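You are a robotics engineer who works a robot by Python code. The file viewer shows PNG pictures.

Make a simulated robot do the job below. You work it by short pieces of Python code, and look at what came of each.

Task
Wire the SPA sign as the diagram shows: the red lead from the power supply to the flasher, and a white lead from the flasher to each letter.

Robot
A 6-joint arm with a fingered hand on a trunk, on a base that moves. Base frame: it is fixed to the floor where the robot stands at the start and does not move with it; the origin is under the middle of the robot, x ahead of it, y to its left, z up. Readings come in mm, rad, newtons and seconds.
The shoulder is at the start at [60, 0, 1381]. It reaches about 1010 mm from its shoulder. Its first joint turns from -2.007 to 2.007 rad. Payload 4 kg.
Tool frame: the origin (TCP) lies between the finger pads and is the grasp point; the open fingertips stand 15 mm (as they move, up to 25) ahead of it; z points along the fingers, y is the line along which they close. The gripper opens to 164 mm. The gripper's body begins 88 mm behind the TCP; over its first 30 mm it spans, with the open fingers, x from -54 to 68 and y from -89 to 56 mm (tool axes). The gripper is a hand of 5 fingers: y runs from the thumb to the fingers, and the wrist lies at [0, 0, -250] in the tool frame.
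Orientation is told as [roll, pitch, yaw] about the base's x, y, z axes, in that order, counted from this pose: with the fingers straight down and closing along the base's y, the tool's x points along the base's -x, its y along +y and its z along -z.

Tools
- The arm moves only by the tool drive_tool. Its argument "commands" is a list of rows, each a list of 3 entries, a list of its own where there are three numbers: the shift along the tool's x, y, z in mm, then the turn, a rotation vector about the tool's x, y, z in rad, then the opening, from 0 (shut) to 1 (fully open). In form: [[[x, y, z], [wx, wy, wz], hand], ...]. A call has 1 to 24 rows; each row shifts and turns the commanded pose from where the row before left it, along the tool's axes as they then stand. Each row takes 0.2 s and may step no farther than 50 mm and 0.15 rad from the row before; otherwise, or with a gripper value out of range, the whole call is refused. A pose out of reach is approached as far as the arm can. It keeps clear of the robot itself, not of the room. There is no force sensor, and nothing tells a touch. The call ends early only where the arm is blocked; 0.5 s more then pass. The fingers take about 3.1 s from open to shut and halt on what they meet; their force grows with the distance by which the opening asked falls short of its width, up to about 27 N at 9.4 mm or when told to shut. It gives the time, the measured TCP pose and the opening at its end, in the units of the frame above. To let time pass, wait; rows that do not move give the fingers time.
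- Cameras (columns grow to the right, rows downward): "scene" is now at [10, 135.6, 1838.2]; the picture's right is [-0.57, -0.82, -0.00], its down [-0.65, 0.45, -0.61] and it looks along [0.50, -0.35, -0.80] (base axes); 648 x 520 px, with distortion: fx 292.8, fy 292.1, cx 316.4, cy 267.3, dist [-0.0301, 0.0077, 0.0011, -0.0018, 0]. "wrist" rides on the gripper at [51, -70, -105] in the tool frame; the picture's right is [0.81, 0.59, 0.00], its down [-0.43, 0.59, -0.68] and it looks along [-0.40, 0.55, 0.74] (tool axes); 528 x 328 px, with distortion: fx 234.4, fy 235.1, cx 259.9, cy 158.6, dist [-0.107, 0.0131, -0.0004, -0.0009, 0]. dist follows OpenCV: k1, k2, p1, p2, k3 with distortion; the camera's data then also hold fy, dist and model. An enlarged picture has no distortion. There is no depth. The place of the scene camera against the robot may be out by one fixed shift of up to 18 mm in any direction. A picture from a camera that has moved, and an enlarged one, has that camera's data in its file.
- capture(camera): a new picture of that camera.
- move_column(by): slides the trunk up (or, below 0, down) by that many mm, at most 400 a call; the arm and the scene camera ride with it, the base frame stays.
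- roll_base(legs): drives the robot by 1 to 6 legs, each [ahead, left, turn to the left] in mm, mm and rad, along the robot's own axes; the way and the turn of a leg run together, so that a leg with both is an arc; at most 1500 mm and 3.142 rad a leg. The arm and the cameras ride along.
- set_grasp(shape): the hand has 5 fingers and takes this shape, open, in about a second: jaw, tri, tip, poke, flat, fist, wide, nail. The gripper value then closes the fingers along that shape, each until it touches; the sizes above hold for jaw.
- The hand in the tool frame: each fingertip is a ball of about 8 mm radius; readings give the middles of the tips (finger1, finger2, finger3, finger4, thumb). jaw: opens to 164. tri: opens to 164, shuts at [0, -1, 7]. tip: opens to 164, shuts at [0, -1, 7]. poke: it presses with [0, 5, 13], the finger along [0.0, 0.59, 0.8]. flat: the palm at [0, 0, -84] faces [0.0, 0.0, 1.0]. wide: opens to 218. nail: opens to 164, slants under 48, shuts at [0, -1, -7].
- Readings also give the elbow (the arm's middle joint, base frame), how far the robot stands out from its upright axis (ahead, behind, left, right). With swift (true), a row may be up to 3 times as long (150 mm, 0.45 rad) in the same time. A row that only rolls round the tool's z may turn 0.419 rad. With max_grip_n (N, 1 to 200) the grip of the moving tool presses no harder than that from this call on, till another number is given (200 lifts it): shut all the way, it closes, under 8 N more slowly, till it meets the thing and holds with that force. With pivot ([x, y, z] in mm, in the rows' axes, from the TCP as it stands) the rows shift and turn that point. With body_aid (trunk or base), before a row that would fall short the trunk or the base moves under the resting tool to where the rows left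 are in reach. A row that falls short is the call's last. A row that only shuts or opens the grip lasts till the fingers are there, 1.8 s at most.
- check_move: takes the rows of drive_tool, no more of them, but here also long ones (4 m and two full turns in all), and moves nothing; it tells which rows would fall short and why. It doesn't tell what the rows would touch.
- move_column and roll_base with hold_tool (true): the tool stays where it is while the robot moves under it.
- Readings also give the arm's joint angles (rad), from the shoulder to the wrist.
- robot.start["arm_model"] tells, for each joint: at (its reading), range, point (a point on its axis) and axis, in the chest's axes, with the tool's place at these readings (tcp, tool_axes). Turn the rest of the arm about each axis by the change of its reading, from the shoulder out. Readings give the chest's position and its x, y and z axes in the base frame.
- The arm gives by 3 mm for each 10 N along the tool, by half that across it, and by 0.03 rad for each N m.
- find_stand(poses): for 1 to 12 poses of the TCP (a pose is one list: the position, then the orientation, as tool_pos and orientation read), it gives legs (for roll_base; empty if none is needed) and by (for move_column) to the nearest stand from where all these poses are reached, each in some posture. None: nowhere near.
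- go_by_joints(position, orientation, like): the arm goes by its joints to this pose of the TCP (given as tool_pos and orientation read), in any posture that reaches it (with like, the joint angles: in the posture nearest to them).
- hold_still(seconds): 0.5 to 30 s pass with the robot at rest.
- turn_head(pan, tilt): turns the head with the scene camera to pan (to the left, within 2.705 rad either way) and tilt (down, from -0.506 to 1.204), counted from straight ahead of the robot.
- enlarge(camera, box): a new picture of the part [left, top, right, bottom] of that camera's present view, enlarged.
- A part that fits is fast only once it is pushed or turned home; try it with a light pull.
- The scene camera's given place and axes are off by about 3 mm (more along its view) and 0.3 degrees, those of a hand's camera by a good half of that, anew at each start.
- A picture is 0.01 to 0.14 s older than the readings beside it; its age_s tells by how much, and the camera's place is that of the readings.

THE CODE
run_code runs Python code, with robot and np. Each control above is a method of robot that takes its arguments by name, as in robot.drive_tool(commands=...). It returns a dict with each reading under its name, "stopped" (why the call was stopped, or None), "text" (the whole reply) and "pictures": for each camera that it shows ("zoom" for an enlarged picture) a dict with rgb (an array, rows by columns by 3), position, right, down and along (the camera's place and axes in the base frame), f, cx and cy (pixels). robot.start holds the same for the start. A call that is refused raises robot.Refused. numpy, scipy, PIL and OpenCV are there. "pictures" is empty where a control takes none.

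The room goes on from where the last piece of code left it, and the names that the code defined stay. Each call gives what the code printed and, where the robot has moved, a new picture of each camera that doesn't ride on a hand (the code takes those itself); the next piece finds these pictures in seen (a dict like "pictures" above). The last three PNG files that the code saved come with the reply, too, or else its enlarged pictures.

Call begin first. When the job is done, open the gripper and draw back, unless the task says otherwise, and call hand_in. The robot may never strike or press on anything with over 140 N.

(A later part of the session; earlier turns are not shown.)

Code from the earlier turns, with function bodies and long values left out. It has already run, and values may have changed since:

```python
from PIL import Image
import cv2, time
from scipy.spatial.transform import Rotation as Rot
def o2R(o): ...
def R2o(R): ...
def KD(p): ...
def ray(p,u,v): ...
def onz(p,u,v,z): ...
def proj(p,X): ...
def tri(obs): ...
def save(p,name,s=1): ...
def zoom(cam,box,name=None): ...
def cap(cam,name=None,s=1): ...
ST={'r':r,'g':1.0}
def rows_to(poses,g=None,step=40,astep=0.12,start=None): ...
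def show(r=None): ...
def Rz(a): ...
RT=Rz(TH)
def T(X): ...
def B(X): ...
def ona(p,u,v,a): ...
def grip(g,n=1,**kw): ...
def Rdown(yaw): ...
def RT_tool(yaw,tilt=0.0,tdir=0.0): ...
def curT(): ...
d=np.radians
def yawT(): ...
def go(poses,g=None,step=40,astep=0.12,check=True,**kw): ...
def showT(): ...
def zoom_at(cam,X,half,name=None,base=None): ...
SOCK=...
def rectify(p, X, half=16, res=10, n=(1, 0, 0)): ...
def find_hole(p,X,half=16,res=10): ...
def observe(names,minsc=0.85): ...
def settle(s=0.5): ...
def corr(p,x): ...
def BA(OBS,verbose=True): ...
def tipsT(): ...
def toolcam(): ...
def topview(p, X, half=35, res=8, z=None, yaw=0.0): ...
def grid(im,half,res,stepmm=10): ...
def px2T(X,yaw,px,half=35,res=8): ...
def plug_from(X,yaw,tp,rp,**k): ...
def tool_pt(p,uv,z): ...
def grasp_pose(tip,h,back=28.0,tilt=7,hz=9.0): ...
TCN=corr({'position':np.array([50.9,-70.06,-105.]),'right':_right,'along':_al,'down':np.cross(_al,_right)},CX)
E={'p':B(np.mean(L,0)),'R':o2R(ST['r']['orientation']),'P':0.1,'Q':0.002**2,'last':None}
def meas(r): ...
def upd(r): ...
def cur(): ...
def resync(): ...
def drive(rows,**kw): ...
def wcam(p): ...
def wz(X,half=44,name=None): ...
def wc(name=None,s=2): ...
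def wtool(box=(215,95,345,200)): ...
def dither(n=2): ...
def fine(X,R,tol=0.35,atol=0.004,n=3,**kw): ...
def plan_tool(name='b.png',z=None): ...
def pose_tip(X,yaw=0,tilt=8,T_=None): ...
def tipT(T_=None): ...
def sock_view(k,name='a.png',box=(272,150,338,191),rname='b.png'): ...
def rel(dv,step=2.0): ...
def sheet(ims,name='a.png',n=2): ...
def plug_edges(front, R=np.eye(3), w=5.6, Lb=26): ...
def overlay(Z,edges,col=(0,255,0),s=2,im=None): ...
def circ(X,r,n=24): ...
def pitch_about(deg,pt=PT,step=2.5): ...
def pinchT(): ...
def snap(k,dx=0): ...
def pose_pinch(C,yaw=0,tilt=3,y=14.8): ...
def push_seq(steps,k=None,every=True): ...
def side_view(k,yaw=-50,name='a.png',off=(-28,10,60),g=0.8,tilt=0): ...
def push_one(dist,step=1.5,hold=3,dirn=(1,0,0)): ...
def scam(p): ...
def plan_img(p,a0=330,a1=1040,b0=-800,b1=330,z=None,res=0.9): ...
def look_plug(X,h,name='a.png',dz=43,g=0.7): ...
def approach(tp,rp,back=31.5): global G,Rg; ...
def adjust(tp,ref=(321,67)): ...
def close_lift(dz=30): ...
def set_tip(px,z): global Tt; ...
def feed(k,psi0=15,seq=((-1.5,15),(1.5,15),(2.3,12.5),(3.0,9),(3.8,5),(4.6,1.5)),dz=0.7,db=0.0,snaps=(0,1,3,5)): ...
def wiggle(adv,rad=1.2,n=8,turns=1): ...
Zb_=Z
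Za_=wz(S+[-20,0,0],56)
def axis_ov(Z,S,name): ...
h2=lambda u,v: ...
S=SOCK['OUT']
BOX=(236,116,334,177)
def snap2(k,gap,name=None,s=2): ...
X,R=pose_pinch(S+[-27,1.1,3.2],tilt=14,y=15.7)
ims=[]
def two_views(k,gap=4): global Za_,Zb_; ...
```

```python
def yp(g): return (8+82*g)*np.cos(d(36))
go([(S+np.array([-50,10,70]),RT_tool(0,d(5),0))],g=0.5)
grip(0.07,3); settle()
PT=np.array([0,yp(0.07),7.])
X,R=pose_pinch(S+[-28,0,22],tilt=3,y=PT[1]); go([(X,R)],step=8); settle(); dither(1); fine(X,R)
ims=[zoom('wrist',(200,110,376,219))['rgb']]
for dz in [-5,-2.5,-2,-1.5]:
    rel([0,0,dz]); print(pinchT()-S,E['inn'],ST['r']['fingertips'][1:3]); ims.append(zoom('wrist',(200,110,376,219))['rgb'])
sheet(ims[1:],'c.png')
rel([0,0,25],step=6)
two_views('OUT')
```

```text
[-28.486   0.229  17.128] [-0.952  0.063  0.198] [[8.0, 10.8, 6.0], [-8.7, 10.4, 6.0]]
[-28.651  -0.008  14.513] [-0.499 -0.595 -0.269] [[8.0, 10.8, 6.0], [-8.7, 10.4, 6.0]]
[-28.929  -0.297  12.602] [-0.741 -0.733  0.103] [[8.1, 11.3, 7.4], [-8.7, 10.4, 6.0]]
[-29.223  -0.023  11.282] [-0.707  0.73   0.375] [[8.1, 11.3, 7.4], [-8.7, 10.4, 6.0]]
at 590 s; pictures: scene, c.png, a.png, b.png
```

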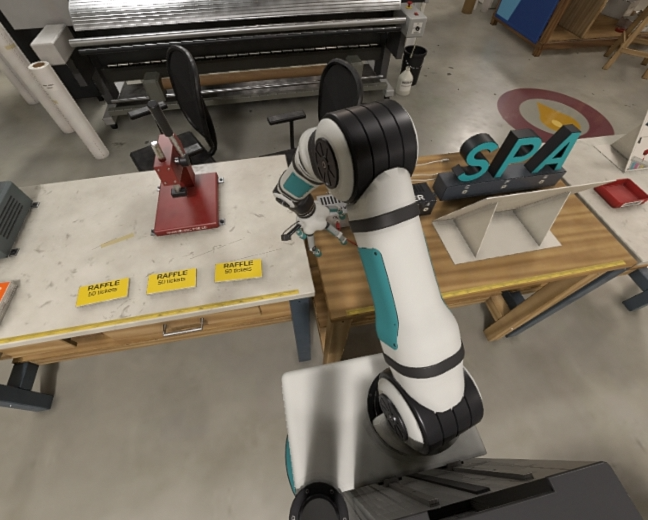

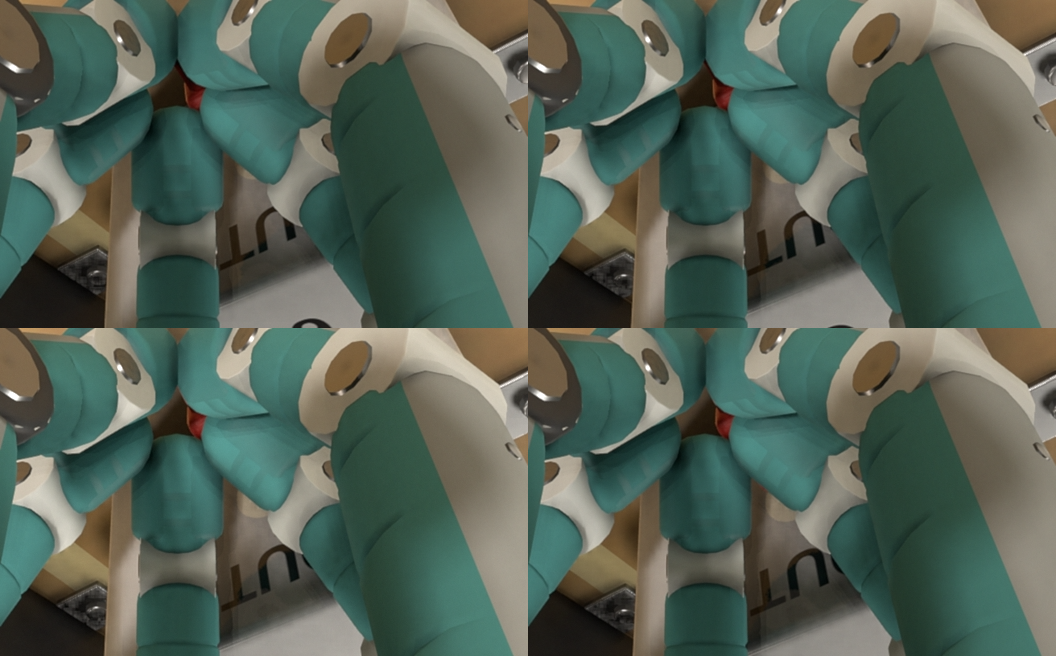

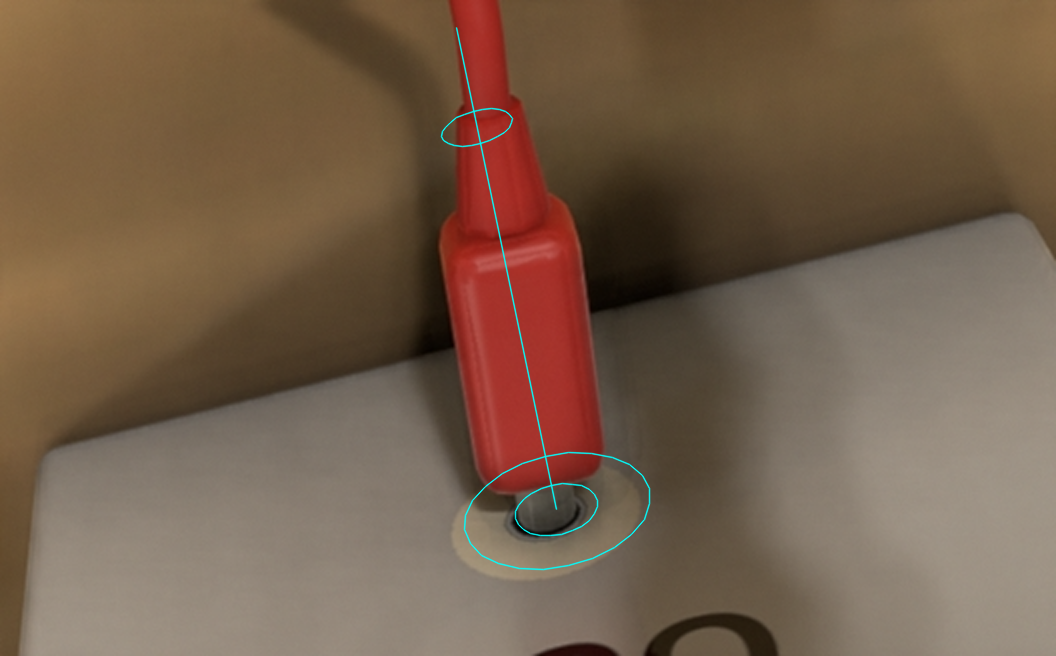

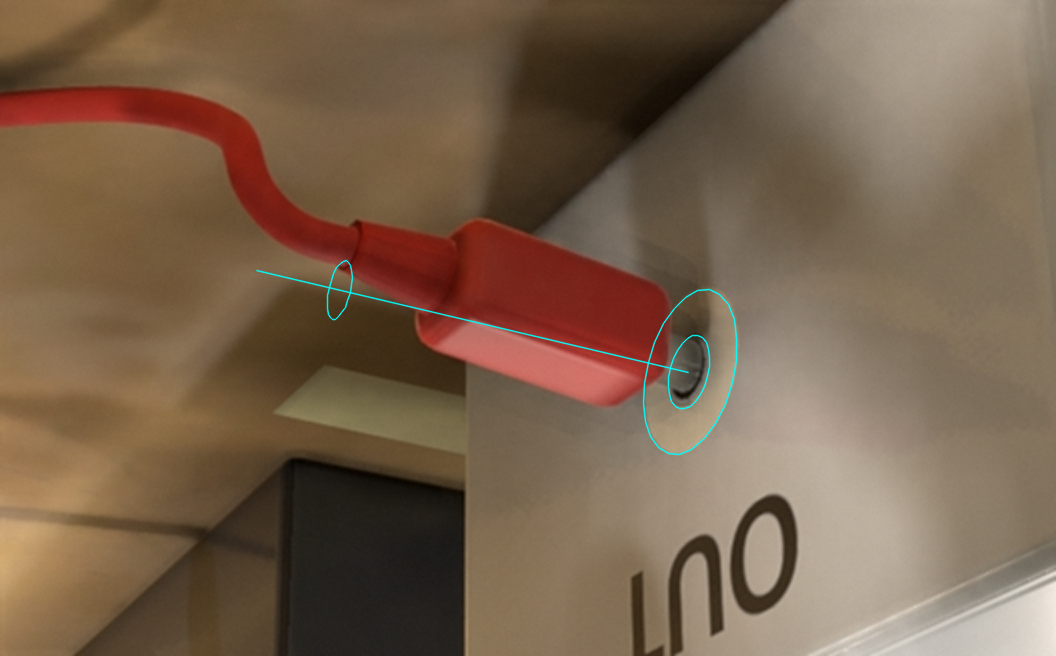

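```python
Xr,e=tri([(Za_,*h2(546,515)),(Zb_,*h2(686,369))]);Xr=T(Xr);print('ring',Xr,e)
Xe,e=tri([(Za_,*h2(489,108)),(Zb_,*h2(351,245))]);Xe=T(Xe);print('relief',Xe,e,Xe-Xr)
PT=np.array([0,yp(0.12),7.]); BOX=(246,128,344,189)
go([(S+np.array([-60,10,60]),RT_tool(0,d(5),0))],g=0.4); grip(0.22,2)
X,R=pose_pinch(S+[-42,0.3,-3.5],tilt=5,y=PT[1]); go([(X+[0,0,16],R)],step=8); settle(); dither(1); fine(X+[0,0,16],R)
go([(X,R)],step=5); settle(); fine(X,R); ims=[snap2('OUT',5,s=1)]
grip(0.12,3); settle(); ims.append(snap2('OUT',5,s=1))
rel([3,0,0]); ims.append(snap2('OUT',5,s=1))
rel([2,0,0]); ims.append(snap2('OUT',5,s=1))
sheet(ims)
```

```text
ring [686.302 226.304 914.346] [0.3, 0.3]
relief [645.316 228.749 910.608] [0.1, 0.1] [-40.985   2.445  -3.739]
pinch-sock [-41.879   0.437  -3.484] inn [0.227 0.238 0.088] [[14.7, 20.1, 6.5], [-15.6, 21.1, 6.5]]
pinch-sock [-41.753  -0.066  -3.239] inn [ 0.49  -1.512  0.725] [[10.6, 14.7, 6.9], [-10.4, 15.7, 7.3]]
pinch-sock [-38.633  -0.235  -3.307] inn [ 0.392 -0.443 -0.124] [[10.6, 14.7, 6.9], [-10.4, 15.7, 7.3]]
pinch-sock [-36.649  -0.981  -2.912] inn [ 0.015 -1.965  1.06 ] [[10.6, 13.2, 6.0], [-10.7, 13.8, 4.9]]
at 604 s; pictures: scene, a.png
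```

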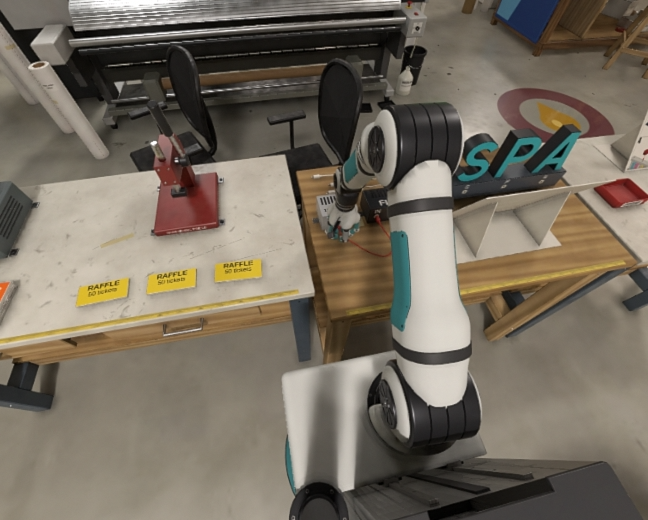

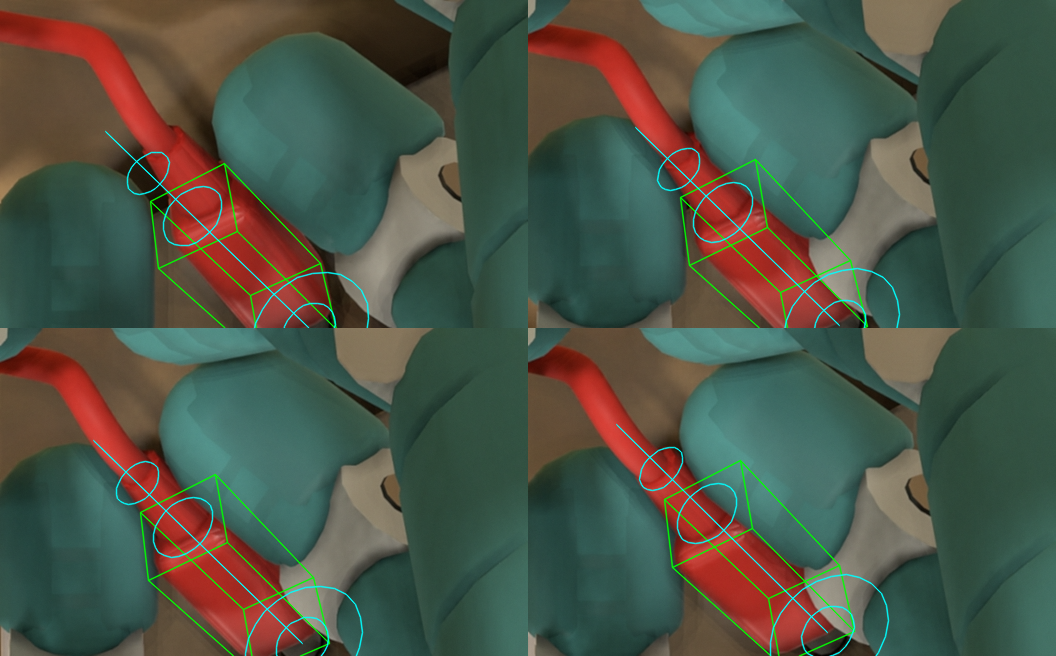

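```python
def plug_pts(gap,pitch=0,yaw=0,roll=0):
    # origin at socket mouth; pitch>0: rear high; yaw>0: rear left
    w=5.75; rr=1.8
    sph=np.array([[np.cos(t)*np.cos(p),np.sin(t)*np.cos(p),np.sin(p)] for t in np.linspace(0,2*np.pi,12,endpoint=False) for p in np.linspace(-np.pi/2,np.pi/2,7)])*rr
    body=np.vstack([sph+[x,y,z] for x in (-rr,-26+rr) for y in (-w+rr,w-rr) for z in (-w+rr,w-rr)])
    t=np.linspace(0,2*np.pi,24,endpoint=False); ring=lambda x,r:np.stack([np.full(24,x),r*np.cos(t),r*np.sin(t)],1)
    cone=np.vstack([ring(-26,4.3),ring(-36,3.0)])
    R=Rot.from_euler('xyz',[d(roll),d(pitch),-d(yaw)]).as_matrix()
    f=lambda P:(P+[-gap-2,0,0])@R.T+[2,0,0]
    return f(body),f(cone),f(ring(-36,3.0)),f(ring(-26,4.3))
def draw_plug(v,Z,S,s,col,*a,**k):
    for i,P_ in enumerate(plug_pts(*a,**k)):
        u=((proj(Z,(P_+S)@RT.T)+0.5)*s-0.5).astype(np.float32)
        cv2.polylines(v,[np.round(cv2.convexHull(u)*8).astype(np.int32)],True,col,1,cv2.LINE_AA,3)
    return v
def snap3(k,gap,name=None,s=2,box=None,**kw):
    Z=wcam(zoom('wrist',box or BOX)); S=SOCK[k]
    v=overlay(Z,circ(S,9)+circ(S,3.8),(0,255,255),s=s); draw_plug(v,Z,S,s,(0,255,0),gap,**kw)
    print('pinch-sock',pinchT()-S,'inn',E['inn'],ST['r']['fingertips'][1:3])
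    if name: Image.fromarray(v).save(name)
    ST['Z']=Z
    return v
BOX=(244,136,348,201)
v=snap3('OUT',4,'a.png',roll=-8)
```

```text
pinch-sock [-36.649  -0.981  -2.912] inn [ 0.015 -1.965  1.06 ] [[10.6, 13.2, 6.0], [-10.7, 13.8, 4.9]]
at 604 s; pictures: a.png
```

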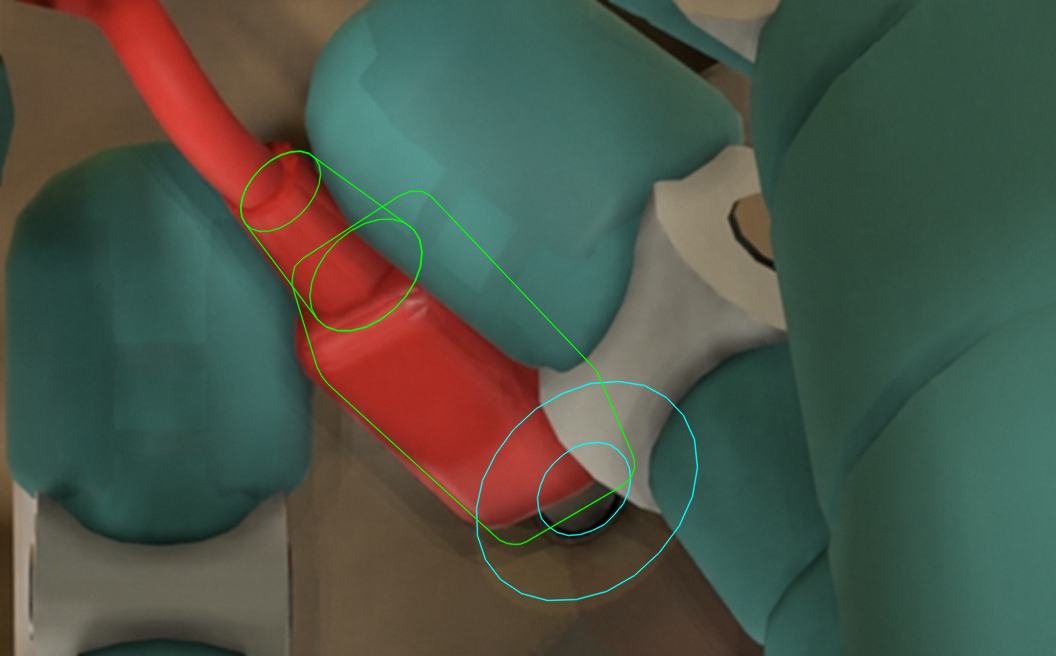

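```python
ims=[]
for dv,gap in [([1.5,0.6,0.3],5),([1.5,0,0],3.5),([1.5,0,0],2),([1.5,0,0],0.5)]:
    rel(dv); ims.append(snap3('OUT',gap,s=1,roll=-8))
sheet(ims)
```

```text
pinch-sock [-35.595  -0.279  -2.676] inn [-1.133  0.164 -0.165] [[11.7, 13.6, 6.8], [-10.2, 14.5, 6.6]]
pinch-sock [-34.457  -0.111  -2.581] inn [-1.007  0.421  0.194] [[11.7, 13.6, 6.8], [-9.5, 14.2, 6.2]]
pinch-sock [-33.413   0.143  -2.694] inn [-1.189  0.667 -0.274] [[10.3, 13.8, 6.2], [-11.6, 14.0, 5.9]]
pinch-sock [-32.26    0.106  -3.069] inn [-0.316  0.835 -0.55 ] [[10.6, 12.9, 6.2], [-10.8, 18.0, 7.5]]
at 609 s; pictures: scene, a.png
```

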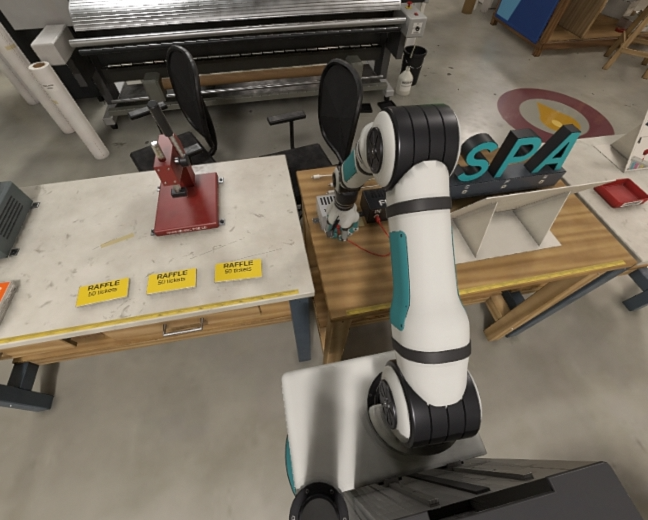

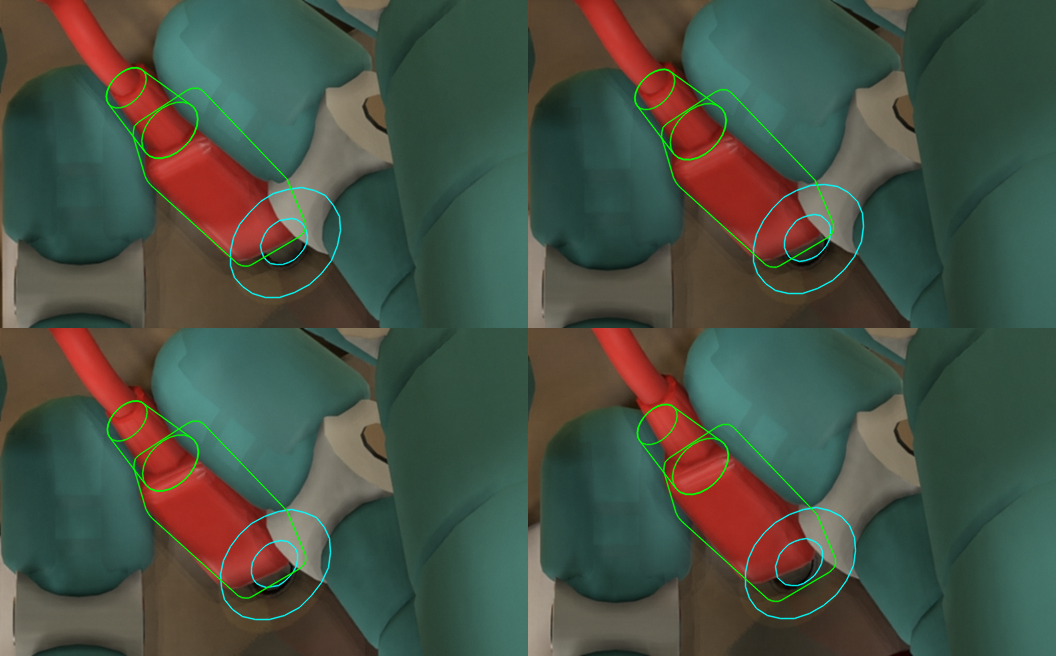

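```python
grip(0.2,3); settle()
PT=np.array([0,yp(0.09),7.])
X,R=pose_pinch(S+[-42,0,0],tilt=5,y=PT[1]); go([(X,R)],step=4); settle(); resync(); dither(2); fine(X,R)
ims=[snap3('OUT',4,s=1)]
grip(0.115,3); settle(); ims.append(snap3('OUT',4,s=1))
grip(0.09,3); settle(); ims.append(snap3('OUT',4,s=1))
rel([3,0,0]); ims.append(snap3('OUT',4,s=1))
sheet(ims)
```

```text
pinch-sock [-42.215  -0.581  -0.359] inn [-0.494 -1.377 -0.877] [[14.2, 20.0, 7.5], [-13.6, 19.9, 6.7]]
pinch-sock [-42.313  -0.874  -0.542] inn [-0.361 -0.979 -0.632] [[9.6, 14.8, 7.4], [-9.9, 13.8, 7.7]]
pinch-sock [-42.386  -1.045  -0.653] inn [-0.272 -0.76  -0.493] [[9.9, 12.3, 6.1], [-8.9, 13.0, 6.7]]
pinch-sock [-39.455  -1.135  -0.841] inn [-0.216 -0.307 -0.533] [[9.9, 12.3, 6.1], [-8.6, 11.5, 5.5]]
at 622 s; pictures: scene, a.png
```

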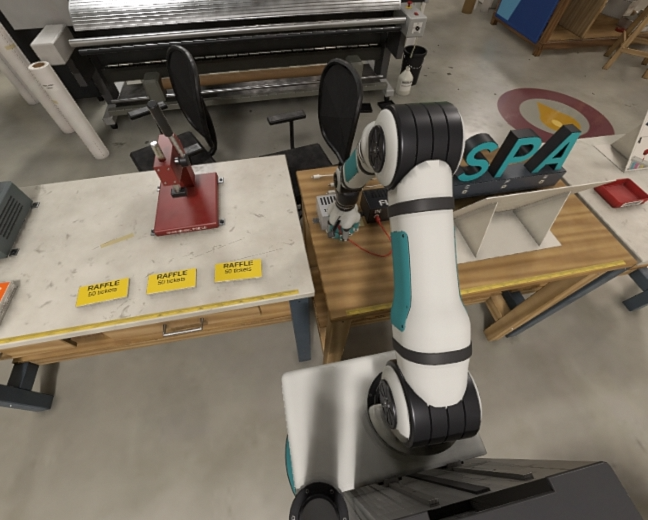

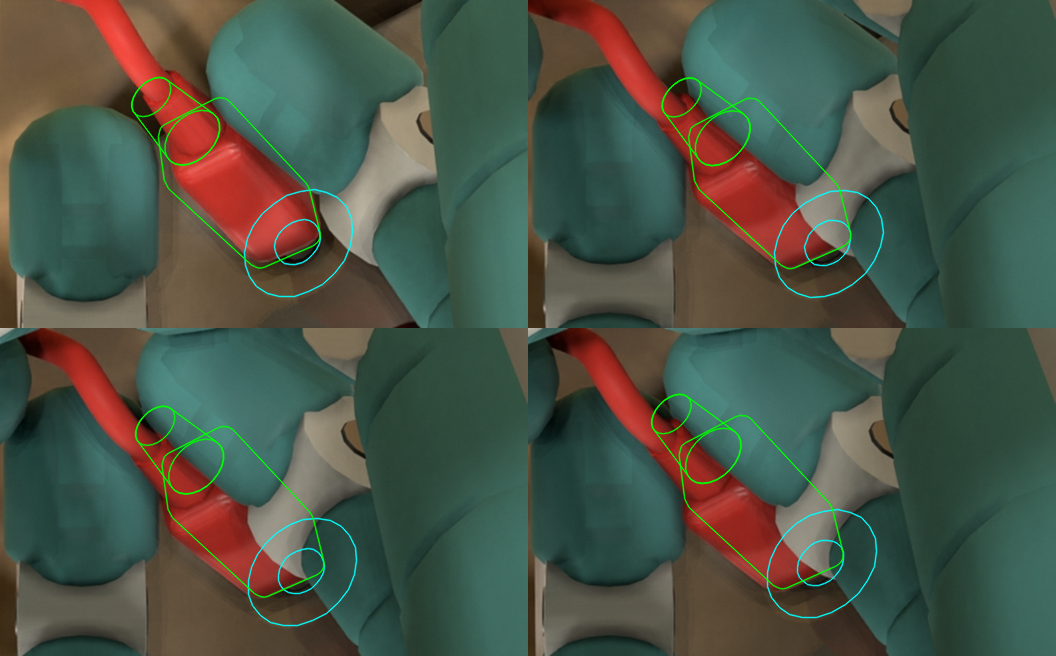

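```python
def path_rel(pts,log=True):
    # pts: cumulative offsets (table frame) from the present commanded pose, one row each
    p0,R=curT(); prev=np.zeros(3); rows=[]
    for q in pts:
        q=np.array(q,float); rows.append([[float(x) for x in R.T@(q-prev)],[0,0,0],ST['g']]); prev=q
    r=robot.drive_tool(commands=rows); ST['r']=r; E['p']=B(p0+prev)
    m=T(r['tool_pos'])-p0
    if log: print('cmd',prev,'lag',prev-m,r['fingertips'][1:3],r['stopped'])
    return prev-m
ims=[]
path_rel([[1,0,0],[2,0,0]]); ims.append(snap3('OUT',4,s=1))
for i in range(5):
    path_rel([[0.15,0.1,-0.4],[0.3,0.2,-0.8]]); ims.append(snap3('OUT',4,s=1))
sheet(ims)
```

```text
cmd [2. 0. 0.] lag [-0.096  0.331 -0.937] [[9.9, 12.3, 6.1], [-8.6, 11.5, 5.5]] None
pinch-sock [-37.455  -1.135  -0.841] inn [-0.216 -0.307 -0.533] [[9.9, 12.3, 6.1], [-8.6, 11.5, 5.5]]
cmd [ 0.3  0.2 -0.8] lag [-0.8    0.349 -0.337] [[9.4, 12.4, 5.4], [-9.9, 10.6, 7.3]] None
pinch-sock [-37.155  -0.935  -1.641] inn [-0.216 -0.307 -0.533] [[9.4, 12.4, 5.4], [-9.9, 10.6, 7.3]]
cmd [ 0.3  0.2 -0.8] lag [ 0.016 -0.753 -1.537] [[8.7, 13.1, 5.8], [-10.0, 12.8, 6.2]] None
pinch-sock [-36.855  -0.735  -2.441] inn [-0.216 -0.307 -0.533] [[8.7, 13.1, 5.8], [-10.0, 12.8, 6.2]]
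cmd [ 0.3  0.2 -0.8] lag [ 0.502 -0.479 -0.537] [[8.0, 12.7, 6.4], [-8.6, 13.0, 7.1]] None
pinch-sock [-36.555  -0.535  -3.241] inn [-0.216 -0.307 -0.533] [[8.0, 12.7, 6.4], [-8.6, 13.0, 7.1]]
cmd [ 0.3  0.2 -0.8] lag [-0.091 -0.74  -1.037] [[8.4, 11.4, 6.8], [-9.2, 12.3, 6.4]] None
pinch-sock [-36.255  -0.335  -4.041] inn [-0.216 -0.307 -0.533] [[8.4, 11.4, 6.8], [-9.2, 12.3, 6.4]]
cmd [ 0.3  0.2 -0.8] lag [ 0.337 -1.135 -1.237] [[8.6, 11.7, 5.6], [-8.8, 11.7, 6.2]] None
pinch-sock [-35.955  -0.135  -4.841] inn [-0.216 -0.307 -0.533] [[8.6, 11.7, 5.6], [-8.8, 11.7, 6.2]]
at 627 s; pictures: scene, a.png
```

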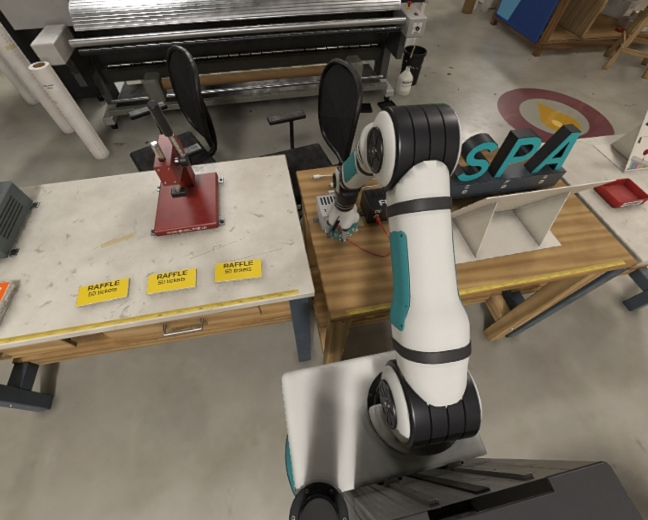

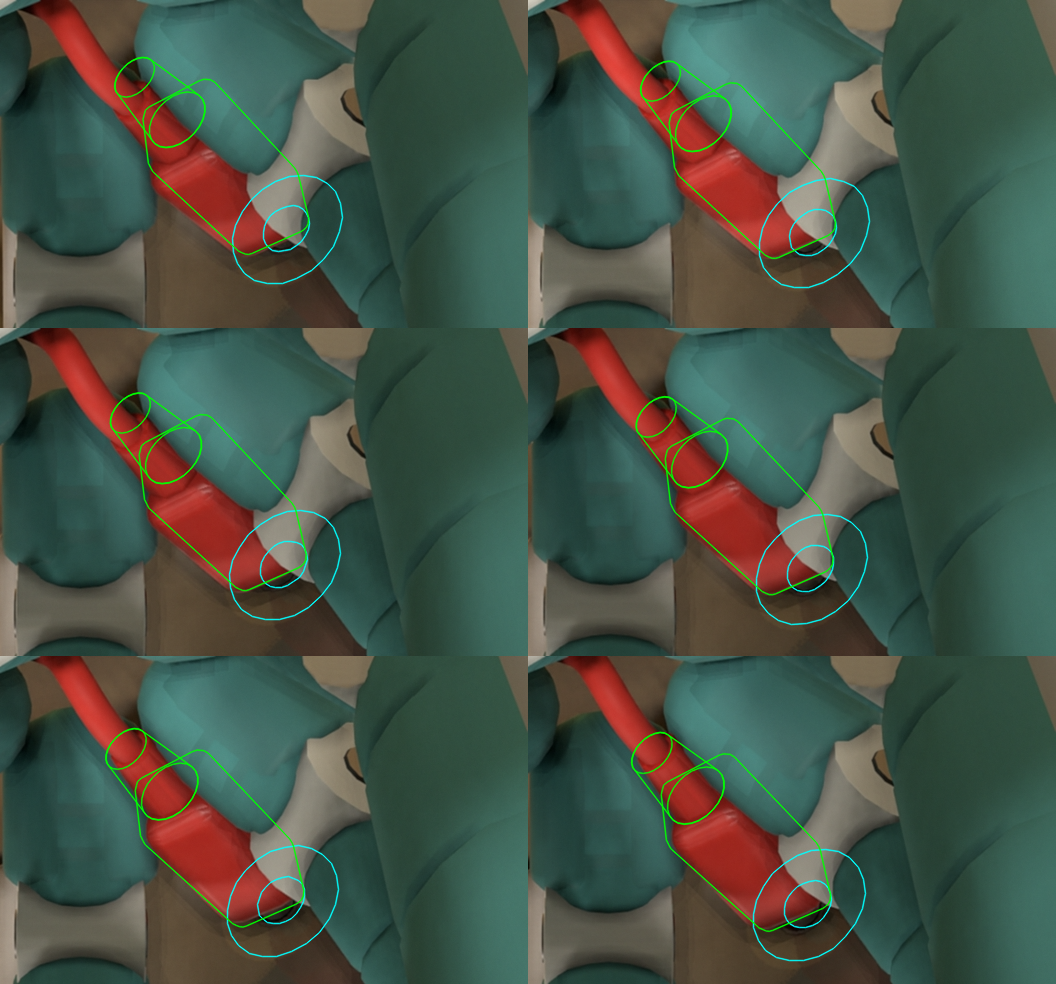

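```python
ims=[]
for i in range(6):
    path_rel([[0.5,0,0],[1.0,0,0]]); ims.append(snap3('OUT',4,s=1))
sheet(ims)
```

```text
cmd [1. 0. 0.] lag [ 1.077 -1.023 -1.137] [[8.6, 11.7, 5.6], [-8.8, 11.7, 6.2]] None
pinch-sock [-34.955  -0.135  -4.841] inn [-0.216 -0.307 -0.533] [[8.6, 11.7, 5.6], [-8.8, 11.7, 6.2]]
cmd [1. 0. 0.] lag [ 2.524 -0.523  0.063] [[8.6, 11.7, 5.6], [-8.8, 11.7, 6.2]] None
pinch-sock [-33.955  -0.135  -4.841] inn [-0.216 -0.307 -0.533] [[8.6, 11.7, 5.6], [-8.8, 11.7, 6.2]]
cmd [1. 0. 0.] lag [2.451 0.558 2.163] [[9.2, 11.9, 7.0], [-8.7, 11.8, 7.2]] None
pinch-sock [-32.955  -0.135  -4.841] inn [-0.216 -0.307 -0.533] [[9.2, 11.9, 7.0], [-8.7, 11.8, 7.2]]
cmd [1. 0. 0.] lag [ 2.684 -1.036  0.263] [[9.2, 11.9, 7.0], [-8.7, 11.8, 7.2]] None
pinch-sock [-31.955  -0.135  -4.841] inn [-0.216 -0.307 -0.533] [[9.2, 11.9, 7.0], [-8.7, 11.8, 7.2]]
cmd [1. 0. 0.] lag [ 3.591 -1.073  0.263] [[9.2, 11.9, 7.0], [-8.7, 12.5, 6.0]] None
pinch-sock [-30.955  -0.135  -4.841] inn [-0.216 -0.307 -0.533] [[9.2, 11.9, 7.0], [-8.7, 12.5, 6.0]]
cmd [1. 0. 0.] lag [ 2.956 -1.29   1.663] [[9.1, 11.9, 5.6], [-8.7, 12.5, 6.0]] None
pinch-sock [-29.955  -0.135  -4.841] inn [-0.216 -0.307 -0.533] [[9.1, 11.9, 5.6], [-8.7, 12.5, 6.0]]
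at 631 s; pictures: scene, a.png
```

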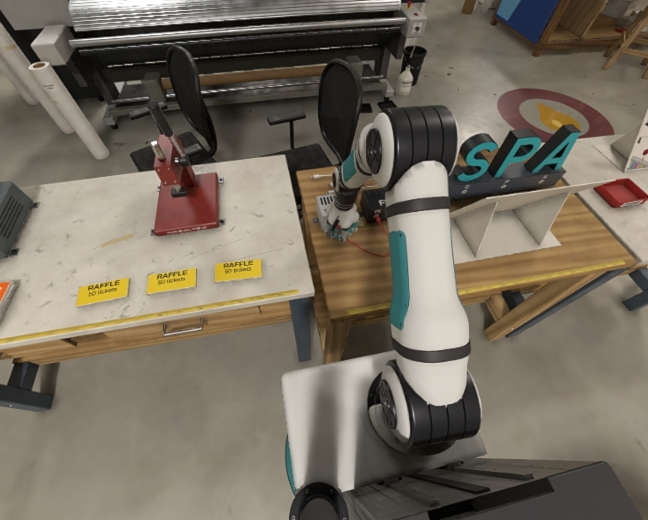

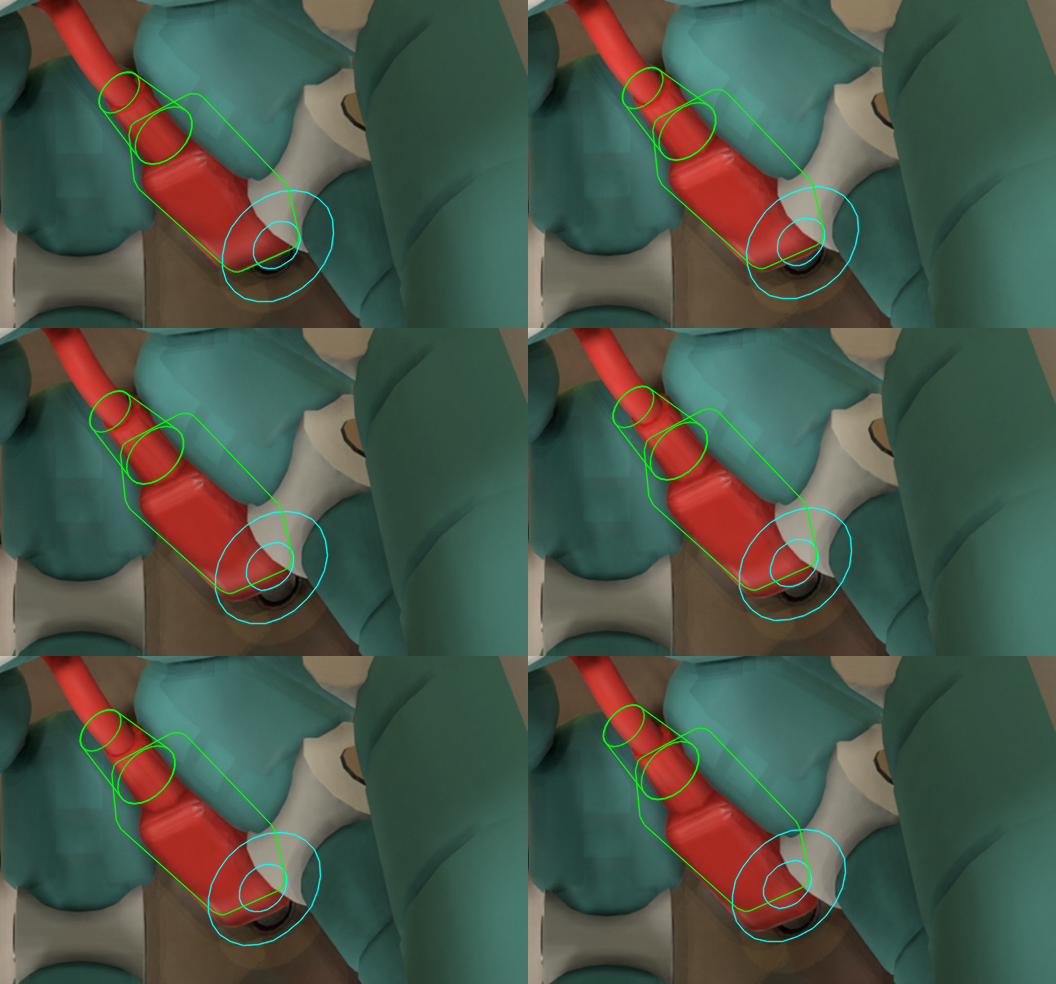

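```python
ims=[]
path_rel([[-1.5,0,0]]); ims.append(snap3('OUT',4,s=1))
for dv in [[0,-0.8,0.3],[0,-0.8,0.3],[0,-0.8,0],[0,0,1.0],[0,0.8,0.8]]:
    path_rel([np.array(dv)/2,dv]); ims.append(snap3('OUT',4,s=1))
sheet(ims)
```

```text
cmd [-1.5  0.   0. ] lag [ 2.105 -1.571  1.163] [[8.6, 12.3, 6.6], [-8.7, 12.5, 6.0]] None
pinch-sock [-31.455  -0.135  -4.841] inn [-0.216 -0.307 -0.533] [[8.6, 12.3, 6.6], [-8.7, 12.5, 6.0]]
cmd [ 0.  -0.8  0.3] lag [ 2.855 -0.461  1.163] [[9.2, 13.1, 6.3], [-9.6, 12.2, 6.8]] None
pinch-sock [-31.455  -0.935  -4.541] inn [-0.216 -0.307 -0.533] [[9.2, 13.1, 6.3], [-9.6, 12.2, 6.8]]
cmd [ 0.  -0.8  0.3] lag [ 3.339 -0.854  1.063] [[9.2, 13.1, 6.3], [-9.2, 13.7, 6.8]] None
pinch-sock [-31.455  -1.735  -4.241] inn [-0.216 -0.307 -0.533] [[9.2, 13.1, 6.3], [-9.2, 13.7, 6.8]]
cmd [ 0.  -0.8  0. ] lag [ 2.082 -0.109  1.363] [[8.9, 11.8, 7.4], [-9.2, 13.7, 6.8]] None
pinch-sock [-31.455  -2.535  -4.241] inn [-0.216 -0.307 -0.533] [[8.9, 11.8, 7.4], [-9.2, 13.7, 6.8]]
cmd [0. 0. 1.] lag [2.826 0.186 0.763] [[8.5, 12.1, 5.4], [-9.2, 13.7, 6.8]] None
pinch-sock [-31.455  -2.535  -3.241] inn [-0.216 -0.307 -0.533] [[8.5, 12.1, 5.4], [-9.2, 13.7, 6.8]]
cmd [0.  0.8 0.8] lag [2.789 1.079 0.663] [[8.9, 11.4, 7.2], [-9.2, 13.7, 6.8]] None
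pinch-sock [-31.455  -1.735  -2.441] inn [-0.216 -0.307 -0.533] [[8.9, 11.4, 7.2], [-9.2, 13.7, 6.8]]
at 635 s; pictures: scene, a.png
```

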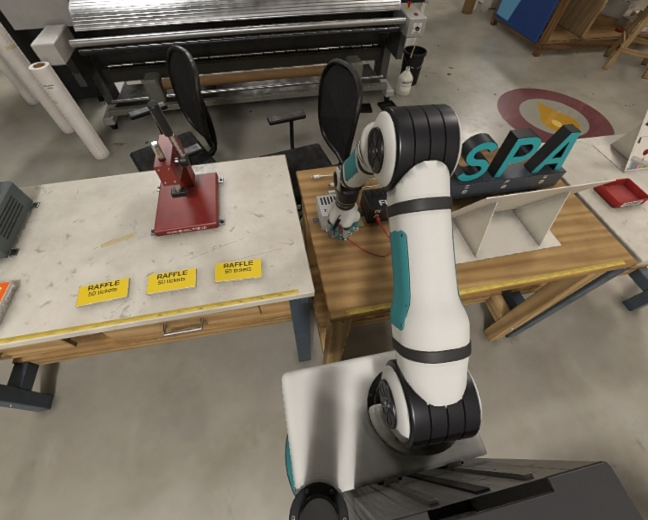

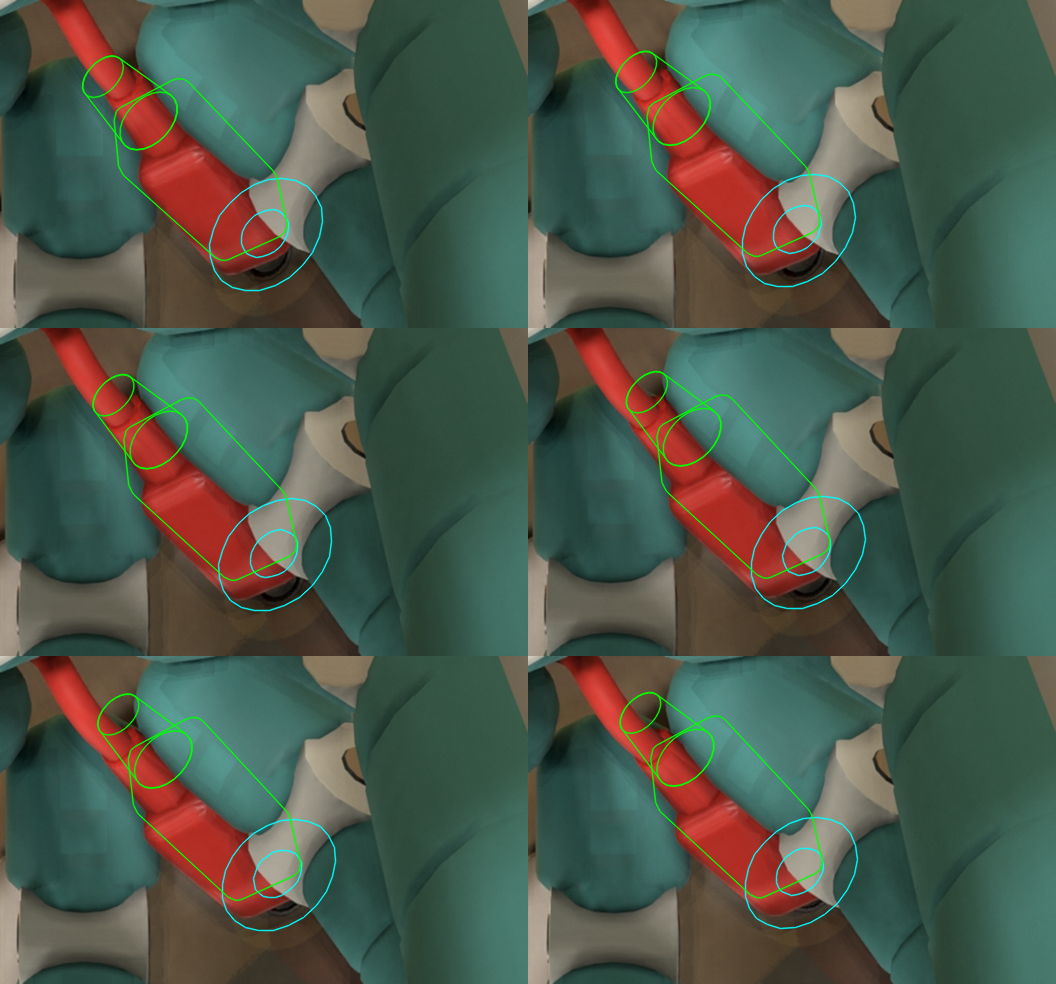

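```python
path_rel([[-2,0.5,-1.2],[-5,0.5,-1.2]]); grip(0.22,3); settle(); resync()
rel([-3,0,30],step=8)
def look_pose(Xt,dirv,dist,roll=0):
    """tool pose with wrist camera at Xt-dirv*dist looking along dirv, camera on the low side"""
    al=np.array(dirv,float); al/=np.linalg.norm(al)
    dn=np.array([0,0,1.])-al*al[2]; dn/=np.linalg.norm(dn)
    dn=Rot.from_rotvec(al*roll).as_matrix()@dn
    Cw=np.array([np.cross(dn,al),dn,al]).T; Ct=np.array([TCN['right'],TCN['down'],TCN['along']]).T
    R=Cw@Ct.T
    return np.array(Xt)-al*dist-R@TCN['position'],RT@R
S1_=SOCK['1']
X,R=look_pose(S1_+[0,0,40],[1,0,-0.12],215); print(X,(RT.T@R)[:,2])
tips=np.array([[86,-28,7],[53,73,7],[-53,73,7],[-86,-28,7],[0,-90,7]])*[0.6,0.6,1]
print(X+tips@(RT.T@R).T, X+RT.T@R@TCN['position'], X+RT.T@R@[0,0,-250])
print(robot.check_move(commands=rows_to([(B([600,100,1000]),RT_tool(d(30),d(20),0)),(B(X),R)],step=2000,astep=1.5))['text'])
```

```text
cmd [-5.   0.5 -1.2] lag [-0.634  1.128 -1.037] [[8.7, 15.4, 7.2], [-8.2, 14.5, 7.1]] None
[610.129  21.957 957.692] [ 0.651 -0.002 -0.759]
[[581.402  53.839 923.749]
 [627.481  73.406 963.224]
 [655.77   21.931 987.618]
 [627.305 -29.686 963.331]
 [581.474  -9.772 923.97 ]] [474.285  21.931 980.139] [ 447.366   22.431 1147.449]
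would fall short: row 2 (row 2: joint 6 at its end (1 is at the shoulder); short by 8.0 mm and 0.035 rad; another posture of the arm reaches the last pose; with body_aid the robot looks for a place from which the rows are in reach)
fingertips at the last pose, as now bent (base frame): [[568.0, -184.0, 939.0], [592.0, -184.0, 958.0], [596.0, -212.0, 968.0], [574.0, -230.0, 957.0], [556.0, -213.0, 939.0]]
at 639 s; pictures: scene
```

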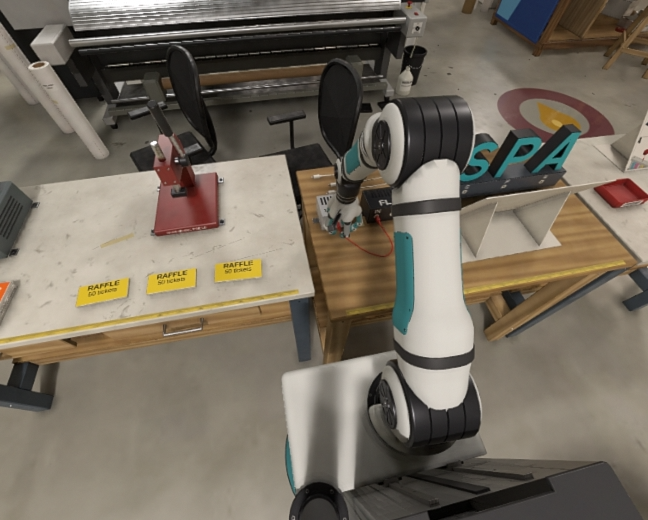

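```python
PT=np.array([0,15.7,7.]); BOX=(236,116,340,181)
grip(0.25,2)
X,R=pose_pinch(S+[-28,0,2.5],tilt=11,y=15.7); go([(X+[0,0,16],R)],step=8); settle(); dither(2); fine(X+[0,0,16],R)
go([(X,R)],step=5); settle(); fine(X,R); ims=[snap3('OUT',4,s=1)]
grip(0.18,2); grip(0.14,3); settle(); ims.append(snap3('OUT',4,s=1))
rel([-4,0,0]); ims.append(snap3('OUT',8,s=1))
rel([-8,0,0]); ims.append(snap3('OUT',16,s=1))
sheet(ims)
```

```text
pinch-sock [-28.174   0.088   2.233] inn [-0.222  0.133 -0.252] [[17.0, 22.5, 5.9], [-17.2, 23.0, 6.9]]
pinch-sock [-27.986  -0.117   2.245] inn [ 0.591 -0.615  0.119] [[12.9, 17.2, 6.9], [-13.0, 18.3, 7.9]]
pinch-sock [-32.168   0.062   2.153] inn [-0.548  0.44  -0.244] [[10.9, 13.2, 5.8], [-9.5, 13.1, 5.6]]
pinch-sock [-40.177   0.184   2.553] inn [0.053 0.232 0.846] [[10.7, 16.1, 6.5], [-11.8, 16.1, 7.0]]
at 655 s; pictures: scene, a.png
```

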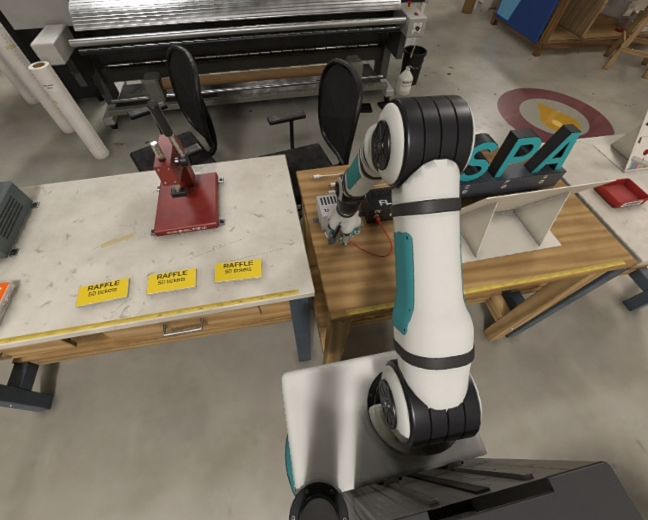

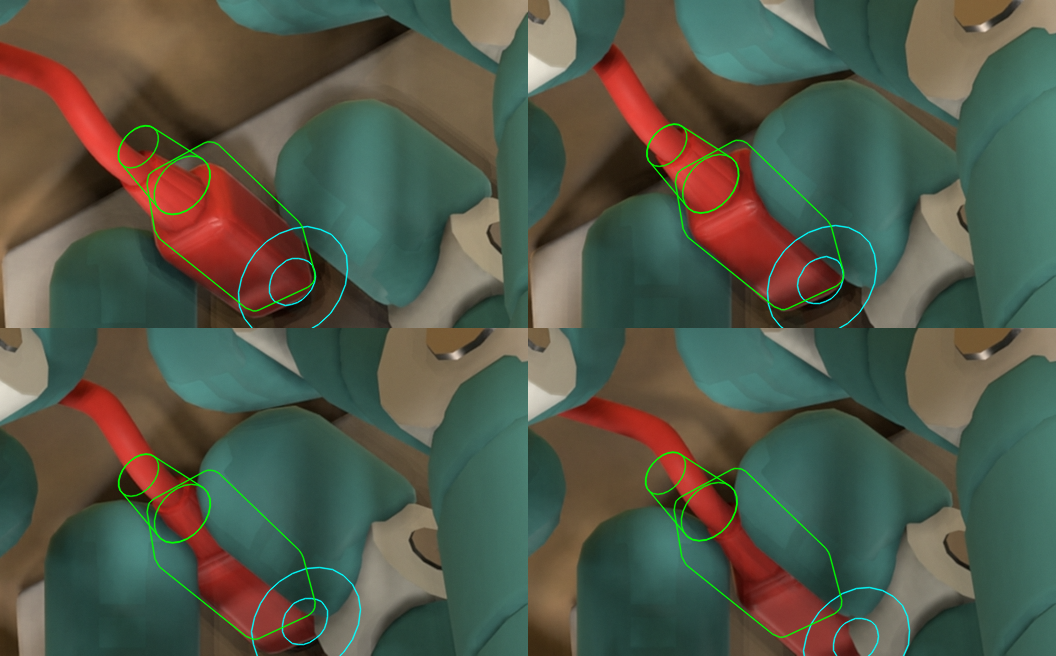

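```python
grip(0.25,3); settle(); rel([-3,0,35],step=8)
def rear_view(k,gap,name):
    S=SOCK[k]
    X,R=look_pose(S+[-15,0,0],[1,0,-0.55],190)
    go([(X,R)],g=0.6); grip(0.6,2); settle(); dither(1)
    Z=wz(S+[-20,0,0],44)
    v=overlay(Z,circ(S,9),(0,255,255)); v=overlay(Z,plug_edges(S+[-gap,0,0],w=5.75),(0,255,0),im=v); Image.fromarray(v).save(name); showT(); return Z
print(look_pose(S+[-15,0,0],[1,0,-0.55],190)[0])
X,R=look_pose(S+[-15,0,0],[1,0,-0.55],190); print(X+tips@(RT.T@R).T)
```

```text
[621.702 227.425 935.03 ]
[[582.364 259.308 914.298]
 [639.864 278.874 933.67 ]
 [675.224 227.399 945.709]
 [639.741 175.783 933.834]
 [582.512 195.697 914.476]]
at 658 s; pictures: scene
```

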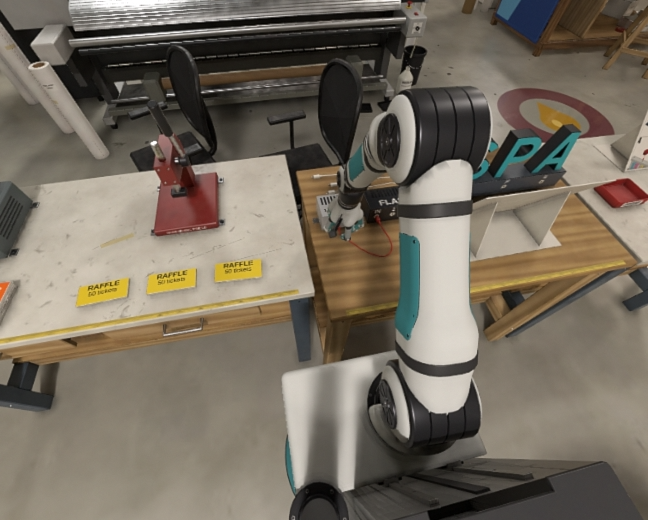

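```python
def rear_view(k,gap,name):
    S=SOCK[k]
    X,R=look_pose(S+[-15,0,14],[1,0,-0.6],215)
    go([(X+[0,0,20],R),(X,R)],g=0.6); grip(0.6,2); settle(); dither(1)
    Z=wz(S+[-20,0,0],44)
    v=overlay(Z,circ(S,9),(0,255,255)); v=overlay(Z,plug_edges(S+[-gap,0,0],w=5.75),(0,255,0),im=v); Image.fromarray(v).save(name); showT(); return Z
Z1_=rear_view('OUT',4,'a.png'); Z2_=rear_view('IN',0,'b.png')
```

```text
T [600.776 227.691 963.733] z [ 0.283  0.001 -0.959] yaw 36.7 w 97.8 q [0.065, 0.531, 0.0, 2.019, 0.059, 0.305, -0.73] t 662.2
T [603.618  81.768 962.986] z [ 0.28  -0.002 -0.96 ] yaw 36.8 w 97.8 q [0.353, 0.592, 0.0, 1.909, 0.251, 0.38, -1.189] t 666.5
at 667 s; pictures: scene, a.png, b.png
```

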